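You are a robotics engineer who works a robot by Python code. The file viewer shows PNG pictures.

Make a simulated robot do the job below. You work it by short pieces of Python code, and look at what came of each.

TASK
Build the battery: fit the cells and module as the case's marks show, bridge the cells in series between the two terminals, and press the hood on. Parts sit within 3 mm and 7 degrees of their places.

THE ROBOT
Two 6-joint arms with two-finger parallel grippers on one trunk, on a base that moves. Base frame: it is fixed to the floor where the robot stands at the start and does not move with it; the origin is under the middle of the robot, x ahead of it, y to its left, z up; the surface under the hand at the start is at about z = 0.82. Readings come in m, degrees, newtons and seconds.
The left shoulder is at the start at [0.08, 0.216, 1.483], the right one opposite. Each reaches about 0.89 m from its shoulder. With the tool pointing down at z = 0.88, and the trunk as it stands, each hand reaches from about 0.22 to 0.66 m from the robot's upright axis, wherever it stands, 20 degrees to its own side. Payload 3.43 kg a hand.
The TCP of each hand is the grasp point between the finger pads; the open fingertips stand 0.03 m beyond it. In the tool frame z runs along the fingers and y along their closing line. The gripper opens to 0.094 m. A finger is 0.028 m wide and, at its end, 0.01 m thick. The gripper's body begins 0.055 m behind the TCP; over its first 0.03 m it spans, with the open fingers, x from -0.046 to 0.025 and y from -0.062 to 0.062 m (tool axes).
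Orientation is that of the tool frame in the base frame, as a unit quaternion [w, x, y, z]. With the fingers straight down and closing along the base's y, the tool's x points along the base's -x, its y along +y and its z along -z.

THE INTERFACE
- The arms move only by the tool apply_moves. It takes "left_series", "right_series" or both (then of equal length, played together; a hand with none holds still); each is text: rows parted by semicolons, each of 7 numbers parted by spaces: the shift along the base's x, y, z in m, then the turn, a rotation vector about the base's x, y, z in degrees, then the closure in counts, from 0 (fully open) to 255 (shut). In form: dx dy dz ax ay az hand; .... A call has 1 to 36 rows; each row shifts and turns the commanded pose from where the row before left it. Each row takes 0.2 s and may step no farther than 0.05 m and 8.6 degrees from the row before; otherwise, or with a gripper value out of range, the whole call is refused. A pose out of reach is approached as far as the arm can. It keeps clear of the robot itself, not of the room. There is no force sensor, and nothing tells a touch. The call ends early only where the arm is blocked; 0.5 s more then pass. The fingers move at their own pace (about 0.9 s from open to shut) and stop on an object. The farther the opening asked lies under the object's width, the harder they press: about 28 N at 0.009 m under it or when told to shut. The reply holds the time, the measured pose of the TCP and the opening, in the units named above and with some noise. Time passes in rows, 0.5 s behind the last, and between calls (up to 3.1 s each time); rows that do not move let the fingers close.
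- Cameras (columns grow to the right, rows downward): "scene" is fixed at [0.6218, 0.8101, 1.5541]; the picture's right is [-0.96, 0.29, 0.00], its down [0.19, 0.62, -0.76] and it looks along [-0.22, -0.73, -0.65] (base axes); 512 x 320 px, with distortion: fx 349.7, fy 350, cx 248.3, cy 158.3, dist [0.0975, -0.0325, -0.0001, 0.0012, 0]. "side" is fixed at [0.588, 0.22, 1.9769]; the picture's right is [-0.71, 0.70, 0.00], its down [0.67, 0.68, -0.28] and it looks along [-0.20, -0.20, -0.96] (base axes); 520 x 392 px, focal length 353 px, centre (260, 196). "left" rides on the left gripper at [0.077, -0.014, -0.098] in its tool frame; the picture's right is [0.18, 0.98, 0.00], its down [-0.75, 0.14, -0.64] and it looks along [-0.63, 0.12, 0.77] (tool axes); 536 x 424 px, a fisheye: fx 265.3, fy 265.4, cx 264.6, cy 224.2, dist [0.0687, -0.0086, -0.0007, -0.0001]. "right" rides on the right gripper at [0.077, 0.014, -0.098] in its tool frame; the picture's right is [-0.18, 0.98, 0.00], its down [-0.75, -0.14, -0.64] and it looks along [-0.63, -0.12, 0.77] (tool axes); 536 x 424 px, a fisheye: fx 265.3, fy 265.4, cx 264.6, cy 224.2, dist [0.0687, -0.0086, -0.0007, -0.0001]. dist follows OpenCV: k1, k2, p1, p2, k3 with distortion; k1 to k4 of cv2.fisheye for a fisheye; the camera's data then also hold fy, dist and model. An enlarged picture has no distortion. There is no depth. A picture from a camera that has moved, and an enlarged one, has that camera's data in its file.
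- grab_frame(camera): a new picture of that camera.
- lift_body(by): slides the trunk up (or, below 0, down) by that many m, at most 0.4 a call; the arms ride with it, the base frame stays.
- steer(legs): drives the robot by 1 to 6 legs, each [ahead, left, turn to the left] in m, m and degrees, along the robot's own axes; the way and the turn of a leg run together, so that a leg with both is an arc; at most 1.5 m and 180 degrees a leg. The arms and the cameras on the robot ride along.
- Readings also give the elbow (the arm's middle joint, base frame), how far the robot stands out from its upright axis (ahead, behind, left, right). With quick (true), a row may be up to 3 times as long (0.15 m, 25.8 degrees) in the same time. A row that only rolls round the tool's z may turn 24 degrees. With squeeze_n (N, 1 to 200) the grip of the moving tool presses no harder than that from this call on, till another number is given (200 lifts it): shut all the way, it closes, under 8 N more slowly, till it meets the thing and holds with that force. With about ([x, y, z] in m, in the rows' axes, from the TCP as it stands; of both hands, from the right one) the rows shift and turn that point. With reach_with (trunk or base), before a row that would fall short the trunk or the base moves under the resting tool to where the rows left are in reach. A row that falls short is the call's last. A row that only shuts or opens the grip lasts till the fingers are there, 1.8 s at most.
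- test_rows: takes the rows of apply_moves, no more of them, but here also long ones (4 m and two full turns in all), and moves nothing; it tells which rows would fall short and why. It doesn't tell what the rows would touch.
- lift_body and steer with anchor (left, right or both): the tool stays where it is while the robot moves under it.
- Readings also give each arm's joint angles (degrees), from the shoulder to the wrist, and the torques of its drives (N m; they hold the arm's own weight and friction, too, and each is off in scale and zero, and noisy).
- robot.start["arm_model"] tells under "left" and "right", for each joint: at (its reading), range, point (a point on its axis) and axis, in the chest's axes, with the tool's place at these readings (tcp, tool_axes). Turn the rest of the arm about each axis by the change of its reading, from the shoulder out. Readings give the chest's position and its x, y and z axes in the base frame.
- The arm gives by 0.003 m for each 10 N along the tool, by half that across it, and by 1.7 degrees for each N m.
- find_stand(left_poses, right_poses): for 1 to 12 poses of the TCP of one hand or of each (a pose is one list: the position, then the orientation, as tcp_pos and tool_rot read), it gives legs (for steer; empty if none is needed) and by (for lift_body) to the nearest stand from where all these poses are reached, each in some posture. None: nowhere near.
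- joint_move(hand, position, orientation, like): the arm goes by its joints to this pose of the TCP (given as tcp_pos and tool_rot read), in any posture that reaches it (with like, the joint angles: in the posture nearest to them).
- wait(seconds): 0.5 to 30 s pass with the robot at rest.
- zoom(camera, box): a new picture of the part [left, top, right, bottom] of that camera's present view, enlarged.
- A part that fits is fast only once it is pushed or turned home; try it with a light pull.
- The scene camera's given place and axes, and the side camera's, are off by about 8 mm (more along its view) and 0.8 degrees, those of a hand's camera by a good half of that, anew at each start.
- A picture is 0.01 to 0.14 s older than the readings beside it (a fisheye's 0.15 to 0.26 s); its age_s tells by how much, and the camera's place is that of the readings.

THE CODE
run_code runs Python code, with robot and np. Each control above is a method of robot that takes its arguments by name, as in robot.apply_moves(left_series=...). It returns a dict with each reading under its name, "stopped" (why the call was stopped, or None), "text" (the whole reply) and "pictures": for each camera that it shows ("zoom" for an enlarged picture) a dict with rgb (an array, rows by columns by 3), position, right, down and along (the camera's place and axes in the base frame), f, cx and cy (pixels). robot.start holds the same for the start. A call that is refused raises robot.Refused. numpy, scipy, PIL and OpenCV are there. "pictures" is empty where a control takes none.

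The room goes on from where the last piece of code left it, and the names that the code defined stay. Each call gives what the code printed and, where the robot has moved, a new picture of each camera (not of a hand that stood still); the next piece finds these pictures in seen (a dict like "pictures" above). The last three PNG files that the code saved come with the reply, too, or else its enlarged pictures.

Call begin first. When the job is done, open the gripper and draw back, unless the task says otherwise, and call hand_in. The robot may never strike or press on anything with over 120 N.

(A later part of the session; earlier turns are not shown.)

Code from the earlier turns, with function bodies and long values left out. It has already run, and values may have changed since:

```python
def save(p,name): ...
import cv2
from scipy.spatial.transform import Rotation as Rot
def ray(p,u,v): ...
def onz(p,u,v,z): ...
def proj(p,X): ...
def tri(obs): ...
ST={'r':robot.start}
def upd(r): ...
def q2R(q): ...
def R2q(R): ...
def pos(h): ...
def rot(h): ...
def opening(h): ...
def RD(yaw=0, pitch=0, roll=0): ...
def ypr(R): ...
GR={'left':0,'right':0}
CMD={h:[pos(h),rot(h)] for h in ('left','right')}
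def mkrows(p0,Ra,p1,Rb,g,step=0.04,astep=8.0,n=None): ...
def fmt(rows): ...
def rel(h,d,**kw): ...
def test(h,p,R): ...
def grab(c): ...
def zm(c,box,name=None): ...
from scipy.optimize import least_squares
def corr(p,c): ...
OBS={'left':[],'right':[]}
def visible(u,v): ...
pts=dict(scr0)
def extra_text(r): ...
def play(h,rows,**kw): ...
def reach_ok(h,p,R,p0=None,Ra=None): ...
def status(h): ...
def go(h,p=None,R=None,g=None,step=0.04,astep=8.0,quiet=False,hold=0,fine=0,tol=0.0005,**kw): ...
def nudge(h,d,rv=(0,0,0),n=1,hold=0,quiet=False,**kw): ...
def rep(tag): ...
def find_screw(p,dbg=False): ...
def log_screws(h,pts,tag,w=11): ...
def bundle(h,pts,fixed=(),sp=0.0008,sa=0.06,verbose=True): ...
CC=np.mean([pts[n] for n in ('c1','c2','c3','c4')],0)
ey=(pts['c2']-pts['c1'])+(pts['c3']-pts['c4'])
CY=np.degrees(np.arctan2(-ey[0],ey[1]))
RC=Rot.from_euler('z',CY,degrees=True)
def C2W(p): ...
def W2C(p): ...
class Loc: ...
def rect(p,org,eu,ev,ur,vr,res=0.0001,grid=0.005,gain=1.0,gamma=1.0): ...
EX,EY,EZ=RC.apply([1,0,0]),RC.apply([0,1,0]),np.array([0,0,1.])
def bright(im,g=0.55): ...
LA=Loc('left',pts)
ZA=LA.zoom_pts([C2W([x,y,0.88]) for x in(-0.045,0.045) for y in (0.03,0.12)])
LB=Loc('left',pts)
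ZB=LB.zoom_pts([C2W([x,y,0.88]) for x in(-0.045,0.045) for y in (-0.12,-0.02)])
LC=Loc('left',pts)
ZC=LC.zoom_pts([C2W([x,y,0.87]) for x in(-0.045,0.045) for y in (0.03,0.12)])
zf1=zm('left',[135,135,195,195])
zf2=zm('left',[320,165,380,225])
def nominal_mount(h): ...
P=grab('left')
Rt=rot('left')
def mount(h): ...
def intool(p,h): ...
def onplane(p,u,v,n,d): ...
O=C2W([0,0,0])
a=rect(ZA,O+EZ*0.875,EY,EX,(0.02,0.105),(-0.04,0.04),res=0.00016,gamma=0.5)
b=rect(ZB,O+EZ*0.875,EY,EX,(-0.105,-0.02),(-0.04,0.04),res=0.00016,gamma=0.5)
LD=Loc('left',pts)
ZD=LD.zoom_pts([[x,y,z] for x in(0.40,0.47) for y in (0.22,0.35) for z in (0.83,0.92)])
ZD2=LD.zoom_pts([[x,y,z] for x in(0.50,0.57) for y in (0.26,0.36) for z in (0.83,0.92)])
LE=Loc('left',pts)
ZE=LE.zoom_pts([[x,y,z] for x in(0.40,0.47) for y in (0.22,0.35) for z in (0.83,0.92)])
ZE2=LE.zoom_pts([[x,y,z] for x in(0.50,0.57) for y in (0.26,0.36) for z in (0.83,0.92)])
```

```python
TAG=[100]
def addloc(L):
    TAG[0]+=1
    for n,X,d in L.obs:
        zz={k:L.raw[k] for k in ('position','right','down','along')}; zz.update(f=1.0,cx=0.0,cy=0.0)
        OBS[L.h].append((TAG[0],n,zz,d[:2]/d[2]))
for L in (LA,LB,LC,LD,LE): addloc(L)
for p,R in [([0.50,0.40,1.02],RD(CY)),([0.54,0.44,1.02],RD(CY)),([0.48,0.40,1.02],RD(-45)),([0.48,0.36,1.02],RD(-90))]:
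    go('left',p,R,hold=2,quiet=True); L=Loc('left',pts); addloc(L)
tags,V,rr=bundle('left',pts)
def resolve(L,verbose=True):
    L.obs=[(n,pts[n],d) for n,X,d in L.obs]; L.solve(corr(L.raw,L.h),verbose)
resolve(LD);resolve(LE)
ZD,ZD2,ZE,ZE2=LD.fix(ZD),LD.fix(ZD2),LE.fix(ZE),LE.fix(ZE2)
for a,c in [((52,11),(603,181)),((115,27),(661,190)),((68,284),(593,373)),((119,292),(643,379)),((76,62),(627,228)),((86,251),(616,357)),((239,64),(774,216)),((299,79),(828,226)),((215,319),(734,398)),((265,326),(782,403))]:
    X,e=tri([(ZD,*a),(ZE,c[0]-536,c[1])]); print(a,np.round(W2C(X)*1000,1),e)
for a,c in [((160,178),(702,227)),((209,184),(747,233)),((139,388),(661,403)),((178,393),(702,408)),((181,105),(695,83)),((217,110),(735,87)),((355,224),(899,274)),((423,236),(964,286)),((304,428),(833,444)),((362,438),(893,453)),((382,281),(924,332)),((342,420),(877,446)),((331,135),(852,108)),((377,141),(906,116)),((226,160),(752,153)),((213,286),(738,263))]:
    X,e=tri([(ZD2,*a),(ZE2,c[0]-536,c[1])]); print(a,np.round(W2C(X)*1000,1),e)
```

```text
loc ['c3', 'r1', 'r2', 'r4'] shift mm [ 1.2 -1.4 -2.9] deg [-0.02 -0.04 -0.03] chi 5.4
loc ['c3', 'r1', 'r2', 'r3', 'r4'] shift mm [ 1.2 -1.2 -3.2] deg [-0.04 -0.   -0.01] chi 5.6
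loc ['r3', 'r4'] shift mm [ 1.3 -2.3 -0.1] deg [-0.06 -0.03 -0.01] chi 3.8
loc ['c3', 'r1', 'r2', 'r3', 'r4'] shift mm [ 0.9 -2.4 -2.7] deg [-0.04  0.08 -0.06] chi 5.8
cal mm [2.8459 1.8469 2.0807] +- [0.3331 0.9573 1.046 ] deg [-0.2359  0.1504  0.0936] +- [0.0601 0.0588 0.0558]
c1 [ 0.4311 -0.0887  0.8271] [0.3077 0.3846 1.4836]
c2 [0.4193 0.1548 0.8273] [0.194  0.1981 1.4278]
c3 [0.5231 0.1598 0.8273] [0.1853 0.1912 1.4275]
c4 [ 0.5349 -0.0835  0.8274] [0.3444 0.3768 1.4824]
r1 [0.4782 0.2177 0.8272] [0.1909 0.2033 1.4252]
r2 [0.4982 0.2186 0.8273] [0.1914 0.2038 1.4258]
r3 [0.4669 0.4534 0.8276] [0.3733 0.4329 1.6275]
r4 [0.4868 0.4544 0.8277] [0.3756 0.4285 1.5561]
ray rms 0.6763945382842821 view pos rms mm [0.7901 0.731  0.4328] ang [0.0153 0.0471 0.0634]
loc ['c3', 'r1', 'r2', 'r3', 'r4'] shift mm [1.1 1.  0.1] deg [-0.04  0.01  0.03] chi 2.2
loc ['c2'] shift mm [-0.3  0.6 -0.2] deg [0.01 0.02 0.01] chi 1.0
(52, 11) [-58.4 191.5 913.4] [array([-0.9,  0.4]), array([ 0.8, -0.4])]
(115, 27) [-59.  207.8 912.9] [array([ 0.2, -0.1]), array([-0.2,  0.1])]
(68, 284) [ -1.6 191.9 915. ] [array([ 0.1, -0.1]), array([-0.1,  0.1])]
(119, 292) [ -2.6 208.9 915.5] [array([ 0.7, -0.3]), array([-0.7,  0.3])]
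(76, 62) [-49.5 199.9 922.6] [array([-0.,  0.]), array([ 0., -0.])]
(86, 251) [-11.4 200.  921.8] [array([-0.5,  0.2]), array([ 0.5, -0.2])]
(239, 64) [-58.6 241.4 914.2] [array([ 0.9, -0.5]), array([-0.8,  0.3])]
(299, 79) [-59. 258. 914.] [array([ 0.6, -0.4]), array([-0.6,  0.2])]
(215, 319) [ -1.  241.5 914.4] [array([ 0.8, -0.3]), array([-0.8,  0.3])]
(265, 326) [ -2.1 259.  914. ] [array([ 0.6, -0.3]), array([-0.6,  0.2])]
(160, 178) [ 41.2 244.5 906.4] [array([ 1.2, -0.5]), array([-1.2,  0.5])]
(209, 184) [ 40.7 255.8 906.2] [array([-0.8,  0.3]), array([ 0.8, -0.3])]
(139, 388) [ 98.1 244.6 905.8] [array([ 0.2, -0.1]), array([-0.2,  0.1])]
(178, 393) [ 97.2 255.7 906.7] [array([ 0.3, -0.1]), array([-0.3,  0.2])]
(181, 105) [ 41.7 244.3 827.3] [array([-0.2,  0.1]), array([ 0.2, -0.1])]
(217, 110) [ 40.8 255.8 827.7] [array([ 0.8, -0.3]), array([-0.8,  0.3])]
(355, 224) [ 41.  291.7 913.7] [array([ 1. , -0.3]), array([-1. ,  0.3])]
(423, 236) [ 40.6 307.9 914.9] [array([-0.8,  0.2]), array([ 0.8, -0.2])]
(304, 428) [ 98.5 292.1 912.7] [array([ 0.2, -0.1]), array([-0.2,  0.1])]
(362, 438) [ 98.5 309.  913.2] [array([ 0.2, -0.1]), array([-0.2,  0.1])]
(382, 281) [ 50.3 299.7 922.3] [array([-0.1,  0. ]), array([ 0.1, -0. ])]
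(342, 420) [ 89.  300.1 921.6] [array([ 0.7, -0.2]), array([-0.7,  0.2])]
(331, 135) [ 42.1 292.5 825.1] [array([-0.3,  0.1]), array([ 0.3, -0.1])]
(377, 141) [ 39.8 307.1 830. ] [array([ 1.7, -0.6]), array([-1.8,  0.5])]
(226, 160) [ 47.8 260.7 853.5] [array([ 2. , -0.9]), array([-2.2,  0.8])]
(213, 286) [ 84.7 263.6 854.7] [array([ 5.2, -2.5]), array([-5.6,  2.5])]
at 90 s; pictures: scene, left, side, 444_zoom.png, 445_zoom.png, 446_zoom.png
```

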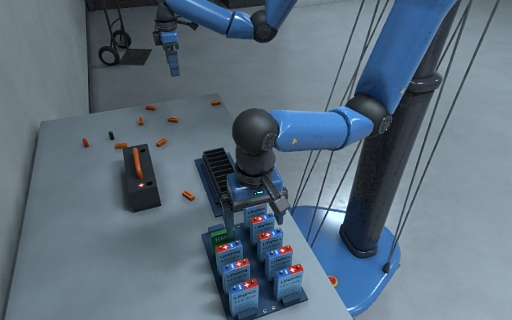

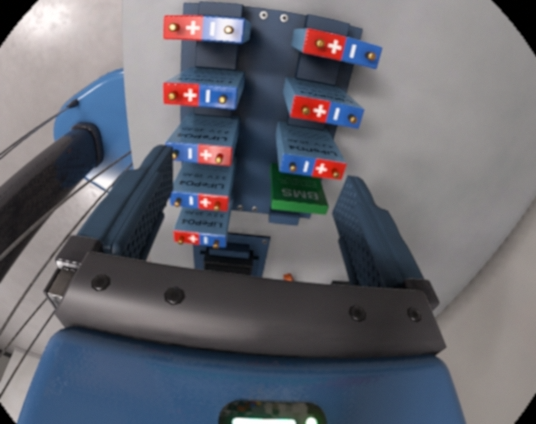

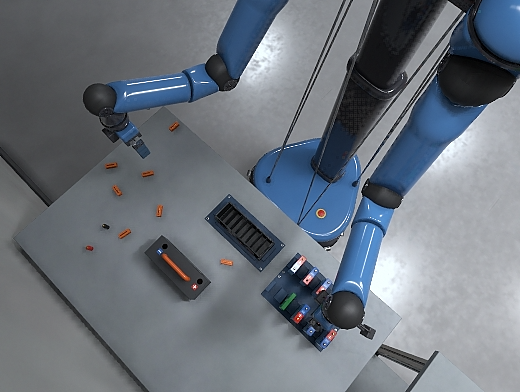

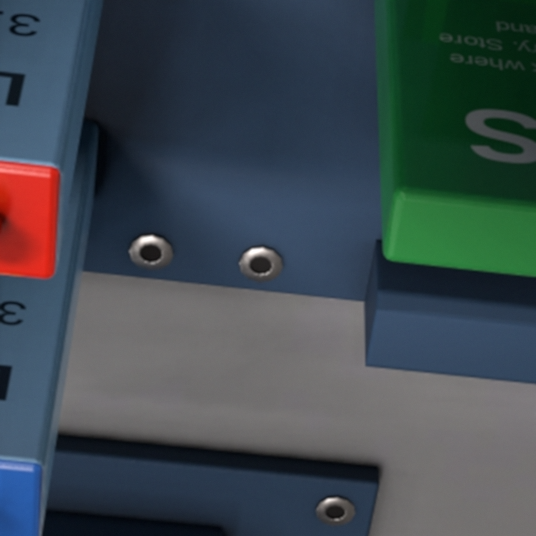

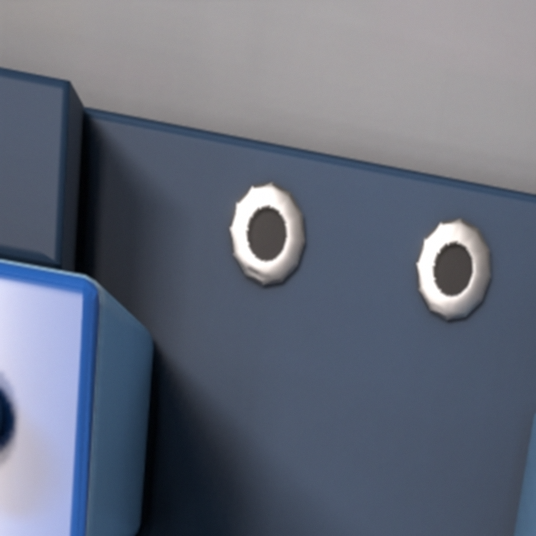

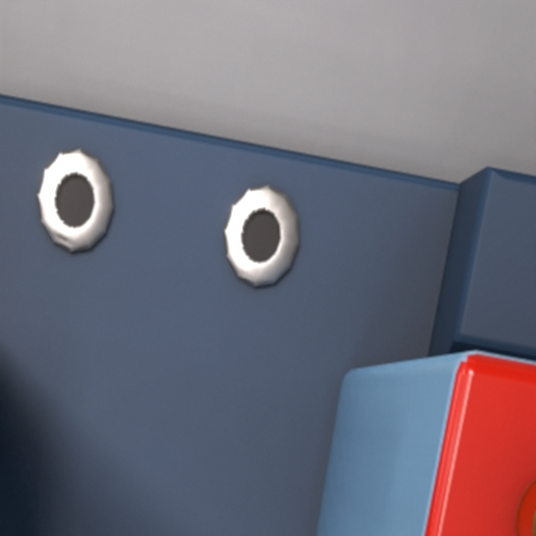

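```python
CC=np.mean([pts[n] for n in ('c1','c2','c3','c4')],0)
ey=(pts['c2']-pts['c1'])+(pts['c3']-pts['c4']); CY=np.degrees(np.arctan2(-ey[0],ey[1])); RC=Rot.from_euler('z',CY,degrees=True); EX,EY=RC.apply([1,0,0]),RC.apply([0,1,0]); print(CC,CY)
for n in pts: print(n,np.round(W2C(pts[n])*1000,1))
def camtool(h):
    t=intool({},h); return t['position'],np.stack([t['right'],t['down'],t['along']],1)
def vis_tcp(L):
    c,M=camtool(L.h); Rm=L.M@M.T; return L.C-Rm@c,Rot.from_matrix(Rm)
def go(h,p=None,R=None,g=None,step=0.03,astep=8.0,quiet=False,hold=0,ease=True,**kw):
    p=CMD[h][0] if p is None else np.array(p,float); R=CMD[h][1] if R is None else R
    if np.linalg.norm(CMD[h][0]-pos(h))>0.02: raise RuntimeError('bookkeeping off')
    p0,Ra=CMD[h]
    if g is not None: GR[h]=g
    d=p-p0; rv=(R*Ra.inv()).as_rotvec(degrees=True)
    n=max(1,int(np.ceil(np.linalg.norm(d)/step-1e-9)),int(np.ceil(np.linalg.norm(rv)/astep-1e-9)))
    w=np.ones(n)
    if ease and (np.linalg.norm(d)>0.012 or np.linalg.norm(rv)>4): w=np.concatenate([[0.4],w,[0.5,0.2,0.07]])
    w=w/w.sum()
    rows=[list(d*k)+list(rv*k)+[GR[h]] for k in w]+[[0]*6+[GR[h]]]*hold
    t=robot.test_rows(**{h+'_series':fmt(mkrows(p0,Ra,p,R,GR[h],n=12))})['text']
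    if 'every row is in reach' not in t: raise RuntimeError('not in reach: '+t)
    r=play(h,rows,**kw); CMD[h]=[p,R]
    if r.get('bad'): status(h); CMD[h]=[pos(h),rot(h)]; raise RuntimeError('move cut short')
    if not quiet: status(h)
    return r
def look(h='left',sync=True,P=None,tag=''):
    L=Loc(h,pts if P is None else P,verbose=False); p,R=vis_tcp(L)
    print(tag,'vis',[o[0] for o in L.obs],'case mm',np.round(W2C(p)*1000,1),'vs cmd',np.round(RC.inv().apply(p-CMD[h][0])*1000,1),'deg',np.round((R*CMD[h][1].inv()).as_rotvec(degrees=True),2))
    L.p,L.R=p,R
    if sync and len(L.obs)>=2: CMD[h]=[p,R]
    return L
def g4(w): return int(round(255*(1-w/0.094)))
RM=RD(CY-90); RP=RD(CY+90)
go('left',C2W([0.070,0.304,1.0]),RM,g=g4(0.078),hold=2)
L=look()
go('left',C2W([0.070,0.304,1.0]),RM,hold=1); L=look()
go('left',C2W([0.070,0.304,0.965]),RM,hold=1); L=look(sync=False)
go('left',C2W([0.070,0.304,1.0]),RM,hold=1); L=look(sync=False)
go('left',C2W([0.070,0.304,0.965]),RM,hold=1,step=0.008); L=look(sync=False)
Z=L.zoom_pts([C2W([x,y,0.914]) for x in (0.035,0.105) for y in (0.285,0.315)])
save(Z,'a.png')
save(rect(Z,C2W([0,0,0.914]),EX,-EY,(0.035,0.105),(-0.315,-0.285),res=0.0001),'b.png')
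```

```text
[0.4771 0.0356 0.8273] 2.7824958121649326
c1 [ -52.  -121.9  827.1]
c2 [-51.9 121.8 827.3]
c3 [ 51.9 121.8 827.3]
c4 [  52.  -121.8  827.4]
r1 [ 10.  181.8 827.2]
r2 [ 29.9 181.8 827.3]
r3 [ 10.1 417.8 827.6]
r4 [ 30.  417.8 827.7]
left t=91.9 pos [0.5343 0.3447 0.9998] ypr [-87.6  -0.2  -0.1] open 0.0784 err [ 2.   2.1 -0.2] J [16.1, 19.6, 0.0, 86.5, 0.2, -106.2, -103.5] T [-0.58, 10.27, 0.18, 9.57, -0.04, 0.05, 0.05]
 vis ['c3', 'r1', 'r2'] case mm [ 70.9 306.9 999.9] vs cmd [ 0.9  2.9 -0.1] deg [-0.21  0.05 -0.25]
left t=92.7 pos [0.5317 0.344  0.9996] ypr [-87.   -0.2  -0.1] open 0.0784 err [-0.6  1.4 -0.4] J [15.8, 19.2, 0.0, 86.9, 0.2, -106.2, -102.8] T [-0.82, 10.89, 0.2, 8.99, -0.1, 0.13, 0.07]
 vis ['c3', 'r1', 'r2'] case mm [ 67.9 304.  998.5] vs cmd [-2.1 -0.  -1.5] deg [-0.21  0.13  0.17]
left t=94.4 pos [0.534  0.3406 0.9662] ypr [-87.4  -0.1   0.2] open 0.0784 err [ 1.7 -2.   1.2] J [15.5, 18.7, 0.0, 81.7, 0.1, -100.2, -102.8] T [-0.4, 10.17, 0.47, 9.5, -0.05, 0.16, 0.04]
 vis ['r1', 'r2'] case mm [ 72.1 302.5 966.8] vs cmd [ 2.1 -1.5  1.8] deg [ 0.   -0.19 -0.08]
left t=96.1 pos [0.5333 0.341  1.0015] ypr [-87.4  -0.1   0.2] open 0.0784 err [ 1.  -1.6  1.5] J [15.6, 19.3, 0.0, 87.0, 0.1, -106.1, -102.9] T [-0.5, 10.69, 0.31, 8.82, -0.02, -0.1, 0.06]
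 vis ['c3', 'r1', 'r2'] case mm [  71.2  303.1 1000.2] vs cmd [ 1.2 -0.9  0.2] deg [-0.04 -0.13 -0.24]
left t=98.5 pos [0.5345 0.3414 0.967 ] ypr [-87.4  -0.1   0.2] open 0.0784 err [ 2.2 -1.2  2. ] J [15.5, 18.7, 0.0, 81.6, 0.1, -100.2, -102.8] T [-0.97, 10.46, 0.11, 9.02, -0.03, 0.12, 0.05]
 vis ['r1', 'r2'] case mm [ 72.  303.  966.6] vs cmd [ 2.  -1.   1.6] deg [-0.03 -0.1  -0.14]
at 98 s; pictures: scene, left, side, a.png, b.png
```

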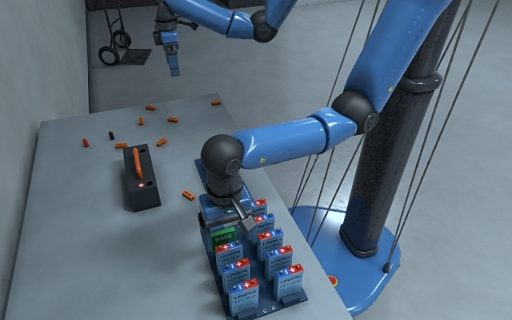

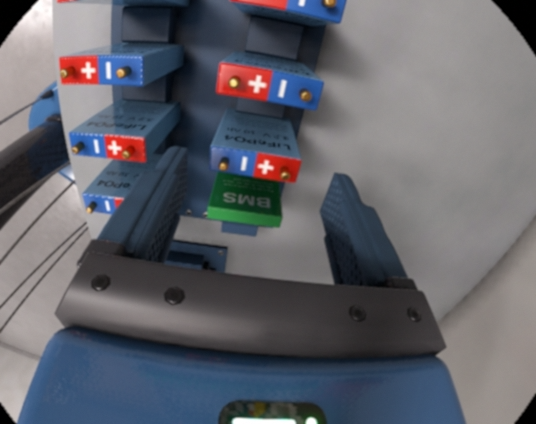

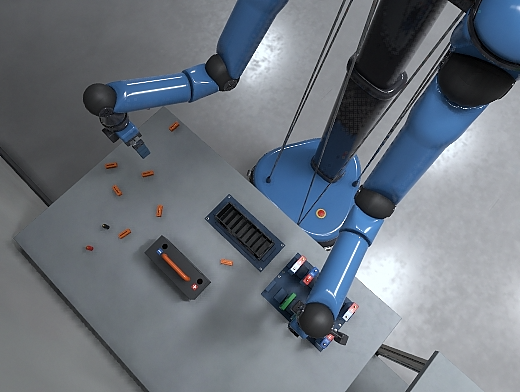

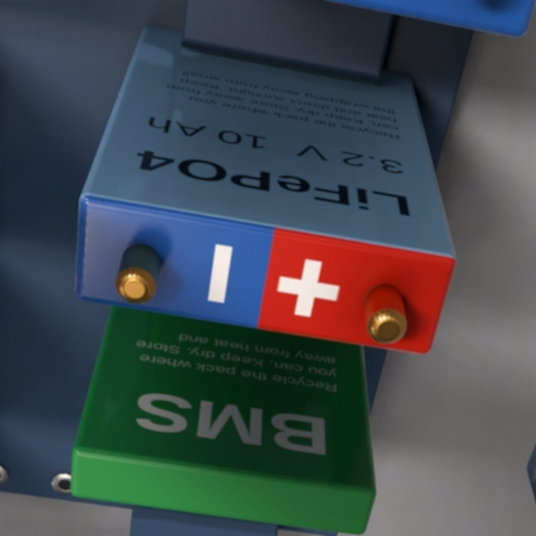

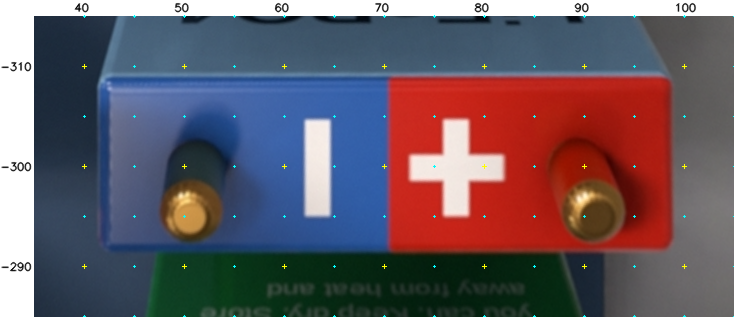

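```python
go('left',C2W([0.070,0.304,1.0]),RM,quiet=True)
go('left',C2W([0.0,0.0,1.0]),RM,hold=2)
cp={k:pts[k] for k in ('c1','c2','c3','c4')}
L=look(P=cp,sync=False)
def step(d,n=1,hold=0):
    nudge('left',RC.apply(np.array(d)/1000.),n=n,hold=hold,quiet=True)
    L=Loc('left',cp,verbose=False); p,R=vis_tcp(L)
    print(d,len(L.obs),'cmd',np.round(W2C(CMD['left'][0])*1000,1),'err',np.round(RC.inv().apply(p-CMD['left'][0])*1000,1),'deg',np.round((R*CMD['left'][1].inv()).as_rotvec(degrees=True),2),ST['r']['left_joint angles'],ST['r']['left_joint torques'][:4])
for d in [(1,0,0)]*4+[(-1,0,0)]*5+[(0,1,0)]*4+[(0,-1,0)]*5+[(0,0,-4)]*6+[(0,0,4)]*4: step(d)
```

```text
left t=103.4 pos [0.48   0.035  1.0026] ypr [-87.2  -0.1   0.1] open 0.0784 err [ 2.9 -0.6  2.6] J [-24.3, 14.3, 0.0, 94.5, -0.1, -108.6, -63.0] T [-0.61, 8.82, 0.4, 9.57, 0.02, 0.03, 0.08]
 vis ['c1', 'c4'] case mm [   3.    -0.5 1001.4] vs cmd [ 3.  -0.5  1.4] deg [ 0.07 -0.12 -0.17]
(1, 0, 0) 2 cmd [   1.    0. 1000.] err [ 2.  -0.5  1.2] deg [ 0.06 -0.1  -0.18] [-24.3, 14.3, 0.0, 94.4, -0.1, -108.5, -63.1] [-0.79, 9.6, 0.21, 8.84]
(1, 0, 0) 2 cmd [   2.    0. 1000.] err [ 1.2 -0.3  0.9] deg [ 0.02 -0.07 -0.14] [-24.3, 14.5, 0.0, 94.1, -0.1, -108.4, -63.1] [-0.81, 9.64, 0.38, 8.76]
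(1, 0, 0) 2 cmd [   3.    0. 1000.] err [ 1.2 -0.5  0.7] deg [ 0.01 -0.1  -0.12] [-24.3, 14.5, 0.0, 94.1, -0.1, -108.4, -63.1] [-0.84, 9.25, 0.2, 9.34]
(1, 0, 0) 2 cmd [   4.    0. 1000.] err [ 1.7 -0.4  0.1] deg [ 0.01 -0.1  -0.13] [-24.1, 14.7, 0.0, 93.9, -0.1, -108.4, -63.2] [-1.07, 9.63, 0.05, 9.29]
(-1, 0, 0) 2 cmd [   3.    0. 1000.] err [ 2.7 -1.4  0.8] deg [ 0.04 -0.19 -0.17] [-24.3, 14.6, 0.0, 93.9, -0.1, -108.3, -63.1] [-0.79, 9.12, 0.18, 9.09]
(-1, 0, 0) 2 cmd [   2.    0. 1000.] err [ 2.8 -0.8  1. ] deg [ 0.06 -0.19 -0.16] [-24.3, 14.5, 0.0, 94.0, -0.1, -108.3, -63.1] [-0.78, 9.05, 0.27, 9.46]
(-1, 0, 0) 2 cmd [   1.    0. 1000.] err [ 2.4 -0.6  0.8] deg [ 0.02 -0.17 -0.07] [-24.4, 14.3, 0.0, 94.3, -0.1, -108.4, -62.9] [-0.85, 9.47, 0.12, 8.7]
(-1, 0, 0) 2 cmd [   0.    0. 1000.] err [ 2.3 -1.4  0.3] deg [ 0.08 -0.23 -0.09] [-24.4, 14.2, 0.0, 94.4, -0.1, -108.4, -62.9] [-0.74, 9.12, 0.47, 9.21]
(-1, 0, 0) 2 cmd [  -1.   -0. 1000.] err [ 1.9 -1.9  0.7] deg [ 0.08 -0.17 -0.11] [-24.5, 14.0, 0.0, 94.7, -0.1, -108.5, -62.8] [-0.24, 9.05, 0.33, 9.43]
(0, 1, 0) 2 cmd [  -1.    1. 1000.] err [ 1.6 -1.5 -0.1] deg [-0.13 -0.13 -0.13] [-24.4, 14.0, 0.0, 94.6, -0.1, -108.4, -63.0] [-0.46, 9.09, 0.28, 8.71]
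(0, 1, 0) 2 cmd [  -1.    2. 1000.] err [ 2.7 -0.7 -0.3] deg [-0.07 -0.19 -0.27] [-24.3, 14.0, 0.0, 94.6, -0.1, -108.4, -63.1] [-1.04, 8.82, 0.19, 9.12]
(0, 1, 0) 2 cmd [  -1.    3. 1000.] err [ 1.7 -1.7  0.7] deg [ 0.04 -0.22 -0.18] [-24.1, 13.9, 0.0, 94.9, -0.1, -108.6, -63.2] [-0.48, 9.44, 0.21, 9.23]
(0, 1, 0) 2 cmd [  -1.    4. 1000.] err [ 2.2 -1.5  1. ] deg [-0.06 -0.18 -0.12] [-24.0, 13.8, 0.0, 95.1, -0.1, -108.6, -63.4] [-0.27, 9.01, 0.58, 9.47]
(0, -1, 0) 2 cmd [  -1.    3. 1000.] err [ 1.6 -0.3  0.3] deg [-0.05 -0.19 -0.11] [-24.1, 13.8, 0.0, 95.0, -0.1, -108.7, -63.3] [-0.6, 9.6, 0.57, 9.26]
(0, -1, 0) 2 cmd [  -1.    2. 1000.] err [ 1.9 -0.5  0.4] deg [ 0.01 -0.16 -0.04] [-24.3, 13.9, 0.0, 94.8, -0.1, -108.5, -63.1] [-0.7, 9.5, 0.42, 8.9]
(0, -1, 0) 2 cmd [  -1.    1. 1000.] err [ 2.1  0.2 -0.1] deg [-0.09 -0.19 -0.17] [-24.4, 14.2, 0.0, 94.4, -0.1, -108.4, -63.0] [-1.02, 9.2, 0.39, 8.86]
(0, -1, 0) 2 cmd [  -1.   -0. 1000.] err [ 2.7 -0.1  0.3] deg [-0.01 -0.25 -0.12] [-24.5, 14.2, 0.0, 94.4, -0.1, -108.4, -62.8] [-0.92, 9.5, 0.5, 8.8]
(0, -1, 0) 2 cmd [  -1.   -1. 1000.] err [ 2.8 -0.9  0.3] deg [ 0.03 -0.23 -0.13] [-24.7, 14.3, 0.0, 94.2, -0.1, -108.4, -62.7] [-1.1, 9.82, 0.39, 8.82]
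(0, 0, -4) 2 cmd [ -1.  -1. 996.] err [ 3.9 -2.1  1.7] deg [-0.03 -0.03 -0.16] [-24.6, 14.4, 0.0, 93.5, -0.1, -107.7, -62.7] [-0.56, 9.56, 0.54, 9.18]
(0, 0, -4) 2 cmd [ -1.  -1. 992.] err [ 4.  -2.7  2.8] deg [-0.05 -0.28 -0.16] [-24.6, 14.2, 0.0, 93.0, -0.1, -107.0, -62.7] [-0.76, 8.95, 0.2, 8.98]
(0, 0, -4) 2 cmd [ -1.  -1. 988.] err [ 4.2 -2.4  2.8] deg [ 0.01 -0.09 -0.17] [-24.5, 14.1, 0.0, 92.3, -0.1, -106.3, -62.9] [-0.4, 8.92, 0.55, 9.57]
(0, 0, -4) 2 cmd [ -1.  -1. 984.] err [ 3.4 -1.8  2.3] deg [-0.06 -0.23 -0.14] [-24.6, 13.9, 0.0, 92.0, -0.1, -105.7, -62.7] [-0.72, 9.0, 0.48, 9.2]
(0, 0, -4) 2 cmd [ -1.  -1. 980.] err [ 3.1 -1.3  3.9] deg [-0.09 -0.2  -0.06] [-24.5, 13.6, 0.0, 91.7, -0.1, -105.2, -62.9] [-0.59, 9.18, 0.16, 9.34]
(0, 0, -4) 2 cmd [ -1.  -1. 976.] err [ 2.8 -0.2  2.4] deg [-0.06 -0.11 -0.1 ] [-24.5, 13.6, 0.0, 91.1, -0.1, -104.5, -62.9] [-0.71, 9.24, 0.5, 9.16]
(0, 0, 4) 2 cmd [ -1.  -1. 980.] err [ 2.8  0.2 -0.7] deg [ 0.02 -0.18 -0.13] [-24.5, 13.7, 0.0, 91.6, -0.1, -105.1, -62.9] [-0.89, 9.5, 0.34, 8.97]
(0, 0, 4) 2 cmd [ -1.  -1. 984.] err [ 3.3  0.2 -0.7] deg [ 0.03 -0.19 -0.18] [-24.5, 13.8, 0.0, 92.1, -0.1, -105.7, -62.9] [-0.86, 9.52, 0.52, 8.97]
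(0, 0, 4) 2 cmd [ -1.  -1. 988.] err [ 2.8 -0.1 -0.8] deg [ 0.12 -0.16 -0.08] [-24.5, 13.8, 0.0, 92.8, -0.1, -106.4, -62.9] [-0.71, 9.65, 0.53, 8.67]
(0, 0, 4) 2 cmd [ -1.  -1. 992.] err [ 1.6 -0.3  0.8] deg [ 0.02 -0.3  -0.2 ] [-24.7, 13.8, 0.0, 93.7, -0.1, -107.3, -62.7] [-0.64, 9.41, 0.25, 8.99]
at 119 s; pictures: scene, left, side, 597_zoom.png, 600_zoom.png, 601_zoom.png
```

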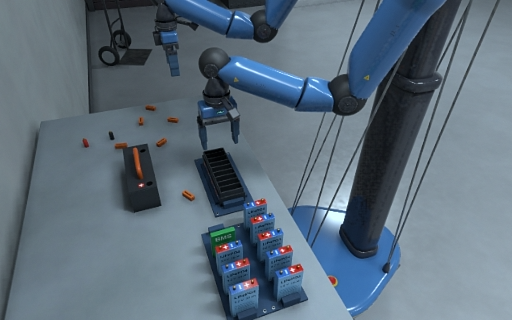

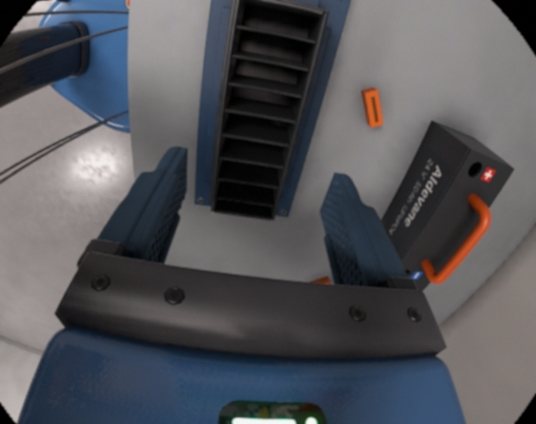

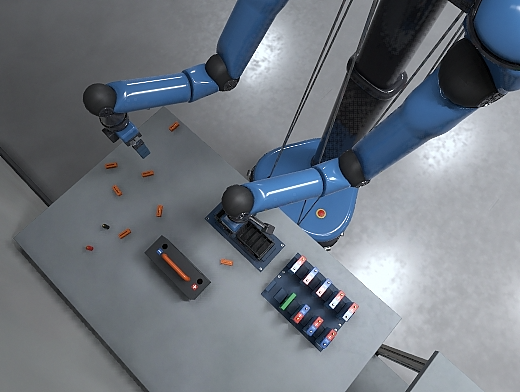

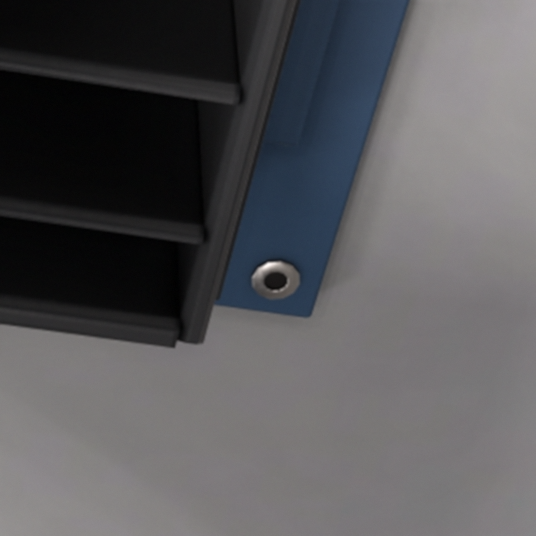

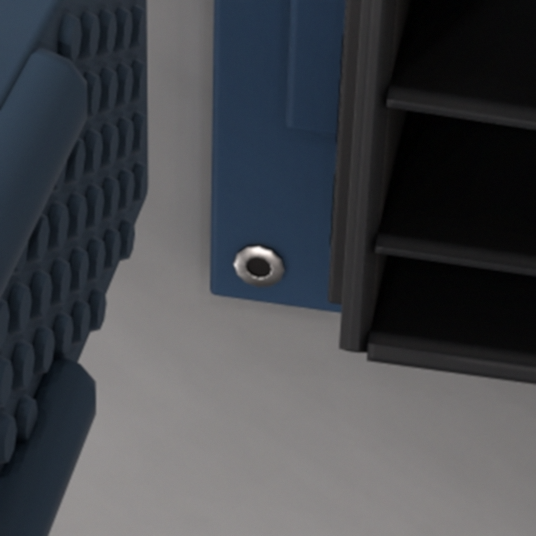

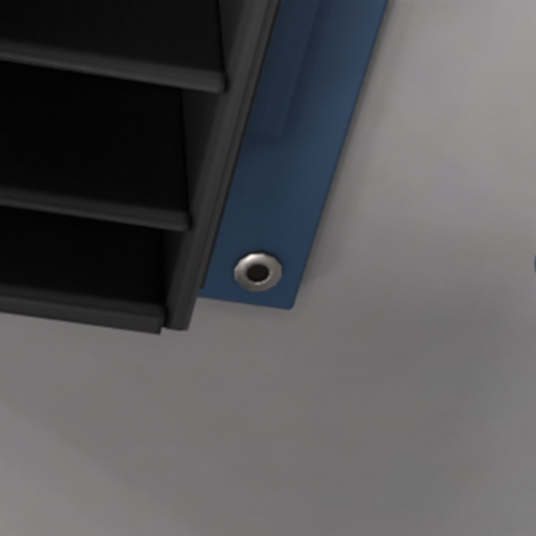

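```python
def resync(h='left'):
    CMD[h]=[0.5*(CMD[h][0]+pos(h)),CMD[h][1]]
L=look(P=cp)
CMD['left'][0]=CMD['left'][0]+np.array([0,0,0.0005])
go('left',C2W([0.0,0.0,1.0]),RM,quiet=True)
go('left',C2W([0.070,0.304,1.0]),RM,quiet=True)
go('left',C2W([0.070,0.304,0.96]),RM,step=0.015)
L=look()
go('left',C2W([0.070,0.304,0.922]),RM,step=0.01,hold=1)
L=look(sync=False)
Z=L.zoom_pts([C2W([x,y,z]) for x in (0.035,0.105) for y in (0.285,0.315) for z in (0.83,0.92)])
save(Z,'a.png')
save(rect(Z,C2W([0,0,0.914]),EX,-EY,(0.025,0.115),(-0.315,-0.285),res=0.0001),'b.png')
```

```text
vis ['c1', 'c4'] case mm [  0.6  -1.3 992.8] vs cmd [ 1.6 -0.3  0.8] deg [ 0.02 -0.3  -0.2 ]
left t=124.3 pos [0.5335 0.3413 0.9597] ypr [-87.4  -0.    0.3] open 0.0784 err [ 1.2 -1.3 -0.3] J [15.4, 18.5, 0.0, 80.9, 0.1, -99.2, -102.8] T [-0.57, 10.64, 0.41, 8.99, -0.08, 0.1, 0.03]
 vis ['r1', 'r2'] case mm [ 70.4 301.8 960.1] vs cmd [ 0.4 -2.2  0.1] deg [ 0.04 -0.2  -0.13]
left t=126.1 pos [0.5347 0.3423 0.9239] ypr [-86.9   0.2  -0.2] open 0.0784 err [ 2.4 -0.3  1.9] J [15.7, 18.9, 0.0, 73.6, -0.1, -92.6, -102.7] T [-0.69, 10.05, 0.76, 9.77, -0.12, -0.04, 0.09]
 vis ['r1', 'r2'] case mm [ 71.4 305.  922. ] vs cmd [ 1.4  1.  -0. ] deg [0.02 0.27 0.15]
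at 126 s; pictures: scene, left, side, a.png, b.png
```

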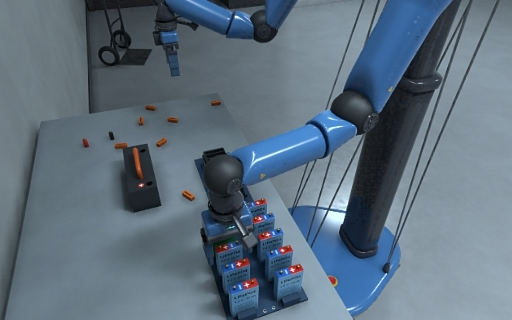

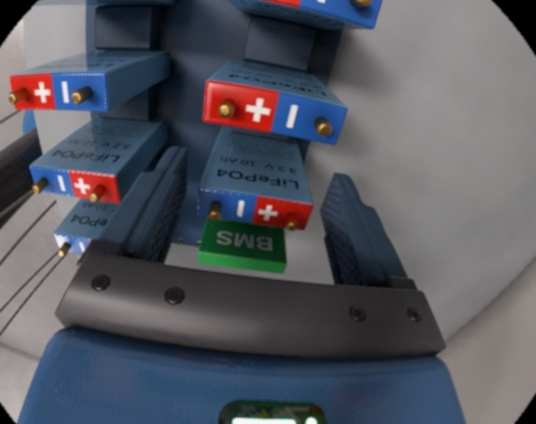

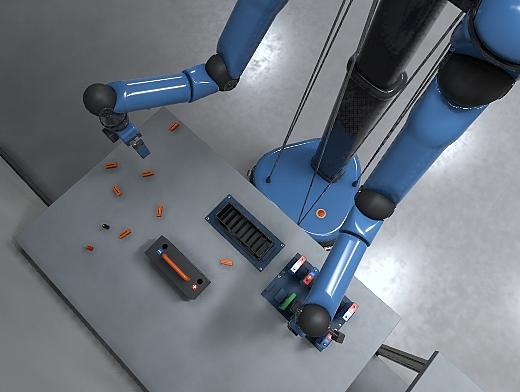

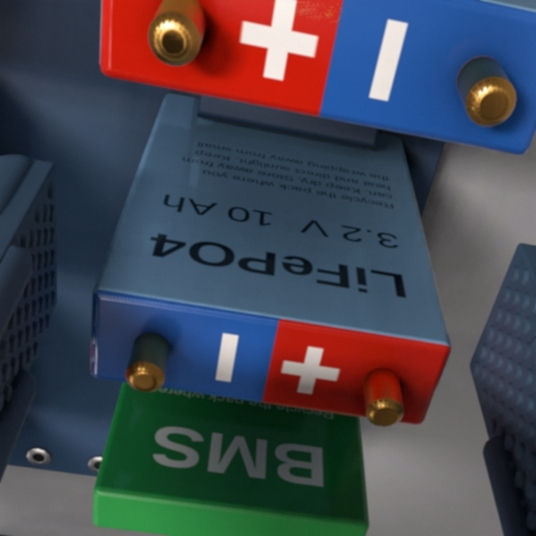

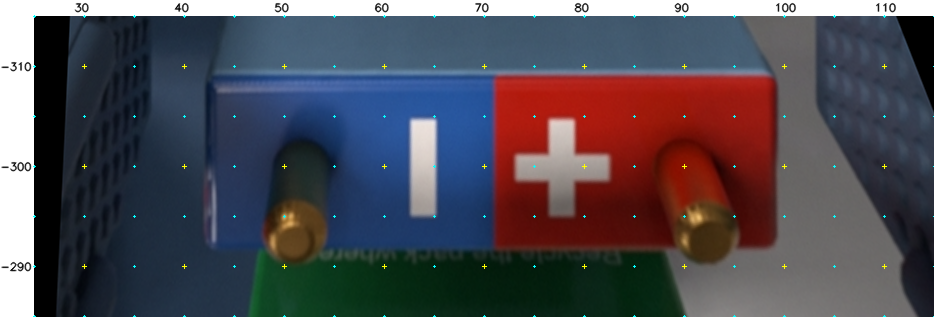

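```python
def grip(h,g,hold=3,**kw):
    GR[h]=g; r=play(h,[[0]*6+[g]]*(1+hold),**kw); status(h); return r
grip('left',g4(0.062),hold=1)
grip('left',255)
go('left',C2W([0.070,0.304,0.955]),RM,step=0.01)
go('left',C2W([0.070,0.304,1.0]),RM,step=0.02,hold=1)
ZH=intool(zm('left',[185,110,330,245]),'left'); save(ZH,'a.png')
```

```text
left t=127.3 pos [0.5334 0.3421 0.9221] ypr [-86.9   0.2  -0.2] open 0.062 err [ 1.1 -0.5  0.1] J [15.7, 18.8, 0.0, 73.7, -0.1, -92.7, -102.6] T [-0.82, 10.61, 0.44, 8.89, -0.06, 0.12, 0.08]
left t=128.6 pos [0.5337 0.3421 0.9224] ypr [-86.9   0.2  -0.2] open 0.0576 err [ 1.4 -0.5  0.4] J [15.6, 18.8, 0.0, 73.7, -0.1, -92.7, -102.6] T [-0.85, 10.13, 0.19, 9.24, -0.02, 0.14, 0.08]
left t=130.5 pos [0.5321 0.3422 0.9547] ypr [-86.9   0.2  -0.2] open 0.0576 err [-0.2 -0.4 -0.3] J [15.7, 18.6, 0.0, 79.8, -0.1, -98.5, -102.7] T [-0.57, 11.0, 0.23, 10.04, -0.05, -0.05, 0.02]
left t=132.2 pos [0.5341 0.3435 1.0001] ypr [-86.9   0.2  -0.2] open 0.0576 err [1.8 0.9 0.1] J [15.7, 19.4, 0.0, 86.7, -0.1, -106.3, -102.7] T [-0.8, 11.15, 0.37, 9.59, -0.03, 0.11, 0.12]
at 132 s; pictures: scene, left, side, a.png
```

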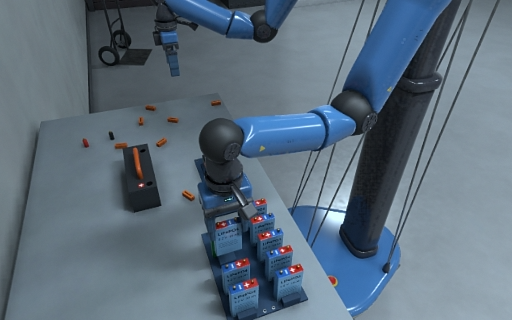

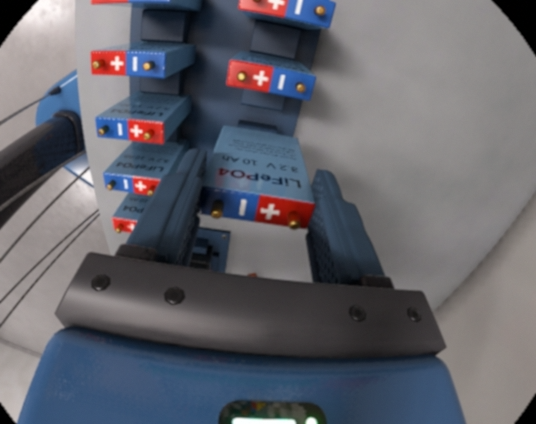

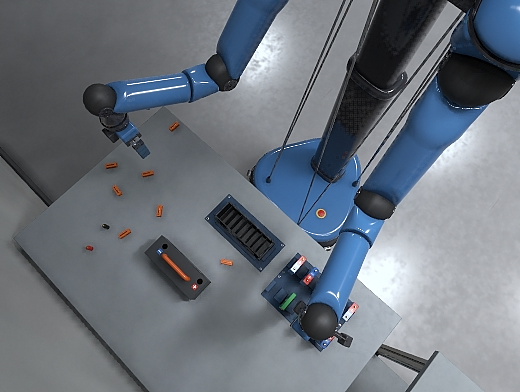

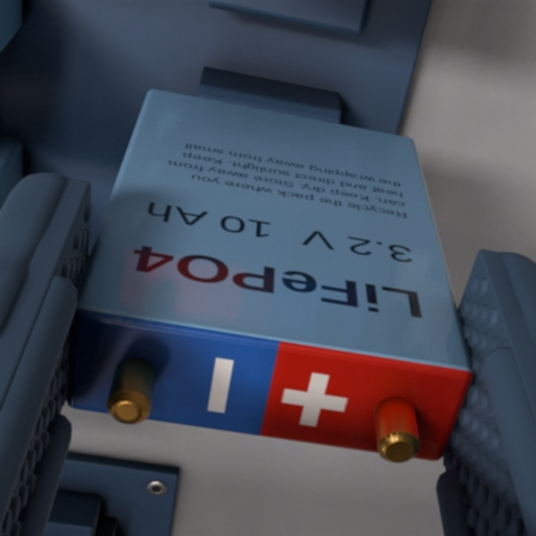

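```python
def edge_pts(p,img,X,T,w,sig=None):
    """X,T: points and tangents (n,3); returns found pixels, normals, strengths"""
    a=proj(p,X); b=proj(p,X+T*1e-4); t=b-a; t/=np.linalg.norm(t,axis=1)[:,None]; nrm=np.stack([-t[:,1],t[:,0]],1)
    s=np.arange(-w,w+0.01,0.25); prof=0
    for k in (-3,-1.5,0,1.5,3):
        uv=(a[:,None,:]+s[None,:,None]*nrm[:,None,:]+k*t[:,None,:]).astype(np.float32)
        prof=prof+cv2.remap(img,uv[...,0],uv[...,1],cv2.INTER_LINEAR,borderMode=cv2.BORDER_REPLICATE)/5
    g=np.linalg.norm(np.gradient(prof,axis=1),axis=2)*4
    gw=g*np.exp(-0.5*(s/(sig or w*0.7))**2); i=gw.argmax(1)
    ok=(a[:,0]>3)&(a[:,1]>3)&(a[:,0]<img.shape[1]-4)&(a[:,1]<img.shape[0]-4)&(i>0)&(i<len(s)-1)
    return a+s[i][:,None]*nrm,nrm,g[np.arange(len(i)),i]*ok
def seg_samples(segs,ds=0.002):
    X=[];T=[];I=[]
    for k,(a,b) in enumerate(segs):
        a=np.array(a,float);b=np.array(b,float);L=np.linalg.norm(b-a);n=max(3,int(L/ds))
        for f in np.linspace(0.1,0.9,n): X.append(a+f*(b-a));T.append((b-a)/L);I.append(k)
    return np.array(X),np.array(T),np.array(I)
def fit_edges(pics,segs,p0,Rm,sp=(0.003,)*3,sa=(2,)*3,ws=(14,8,4,3),gmin=1.5,ds=0.002,verbose=True):
    if isinstance(pics,dict): pics=[pics]; segs=[segs]
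    imgs=[cv2.GaussianBlur(bright(p['rgb'],0.7).astype(np.float32),(0,0),1.0) for p in pics]
    S=[seg_samples(s,ds) for s in segs]; x=np.zeros(6); p0=np.array(p0,float)
    def pose(x): return p0+Rm.apply(x[:3]),Rm*Rot.from_rotvec(x[3:])
    for w in ws:
        pp,RR=pose(x); E=[edge_pts(p,im,RR.apply(X)+pp,RR.apply(T),w) for p,im,(X,T,I) in zip(pics,imgs,S)]
        def res(x,split=False):
            pp,RR=pose(x); out=[]
            for p,(X,T,I),(q,n,g) in zip(pics,S,E):
                out.append(((proj(p,RR.apply(X)+pp)-q)*n).sum(1)*(g>gmin))
            if split: return out
            return np.concatenate([np.concatenate(out)/2.0,x[:3]/np.array(sp),x[3:]/np.radians(sa)])
        x=least_squares(res,x,x_scale=1e-3,loss='soft_l1',f_scale=0.6).x
    if verbose:
        for r,(X,T,I),(q,n,g) in zip(res(x,True),S,E):
            print('  seg res px',[ (round(float(np.median(r[(I==k)&(g>gmin)])),1) if ((I==k)&(g>gmin)).sum()>1 else None) for k in range(I.max()+1)])
    return pose(x)
def overlay(p,segs,pp=np.zeros(3),RR=Rot.identity(),col=(0,255,0),im=None,g=0.75,sc=1):
    if im is None:
        im=bright(p['rgb'],g).copy()
        if sc!=1: im=cv2.resize(im,None,fx=sc,fy=sc,interpolation=cv2.INTER_CUBIC)
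    for a,b in segs:
        X=np.linspace(a,b,12); uv=(proj(p,RR.apply(X)+pp)+0.5)*sc-0.5
        for i in range(0,11,2): cv2.line(im,tuple(np.round(uv[i]*16).astype(int)),tuple(np.round(uv[i+1]*16).astype(int)),col,1,cv2.LINE_AA,4)
    return im
# cell model: origin top centre, x along width, y toward the camera side, z up
CW,CT,CH=0.029,0.00875,0.088
def cell_segs(W=CW,T=CT,H=CH,split=True):
    s=[((-W,T,-0.001),(W,T,-0.001)),((-W,-T+0.0003,-0.0003),(-0.025,-T+0.0003,-0.0003)),((-0.014,-T+0.0003,-0.0003),(0.014,-T+0.0003,-0.0003)),
       ((-W,T-0.0004,-0.004),(-W,T-0.0004,-H)),((W,T-0.0004,-0.004),(W,T-0.0004,-H)),((-W,T,-H+0.0006),(W,T,-H+0.0006))]
    if split: s.append(((0,-T,0),(0,T,0)))
    return s
# object axes in the tool frame: y_obj = +x tool, z_obj = -z tool
RCT=Rot.from_matrix(np.array([[0,1,0],[1,0,0],[0,0,-1]],float).T)
pc,Rc=fit_edges(ZH,cell_segs(),[-0.005,0,0.008],RCT)
print(pc*1000,(RCT.inv()*Rc).as_rotvec(degrees=True),'bottom',(pc+Rc.apply([0,0,-CH]))*1000)
save(overlay(ZH,cell_segs(),pc,Rc,sc=2),'a.png')
SLOT=[None]+[-0.0688+0.022*i for i in range(8)]
go('left',C2W([0.070,0.304,1.025]),RM,quiet=True)
go('left',C2W([0.070,0.12,1.025]),RM,quiet=True)
go('left',C2W([0.0,SLOT[1]+0.005,1.01]),RM,quiet=True)
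go('left',C2W([0.0,SLOT[1]+0.005,0.983]),RM,step=0.01,hold=1)
L=look(sync=False)
Z=L.zoom_pts([C2W([x,y,0.875]) for x in (-0.04,0.04) for y in (-0.075,0.0)])
save(bright(Z['rgb']),'b.png')
save(rect(Z,C2W([0,0,0.875]),EX,-EY,(-0.045,0.045),(0.0,0.08),res=0.0001,gamma=0.5),'c.png')
```

```text
seg res px [-0.2, 0.1, 0.3, 0.2, -0.4, 0.0, -0.2]
[-5.2354  0.5573  9.3481] [ 0.2371 -0.0479 -0.2692] bottom [-4.8715  0.6317 97.3473]
left t=140.2 pos [ 0.4797 -0.0278  0.9836] ypr [-86.9   0.2  -0.2] open 0.0576 err [-0.5  0.3  0.6] J [-31.3, 18.6, 0.0, 84.9, 0.0, -103.6, -55.7] T [-0.62, 10.8, 0.32, 10.26, -0.01, -0.09, 0.05]
 vis [] case mm [ -1.8 -62.1 983.6] vs cmd [-1.8  1.7  0.6] deg [0.1  0.24 0.28]
at 140 s; pictures: scene, left, side, a.png, b.png, c.png
```

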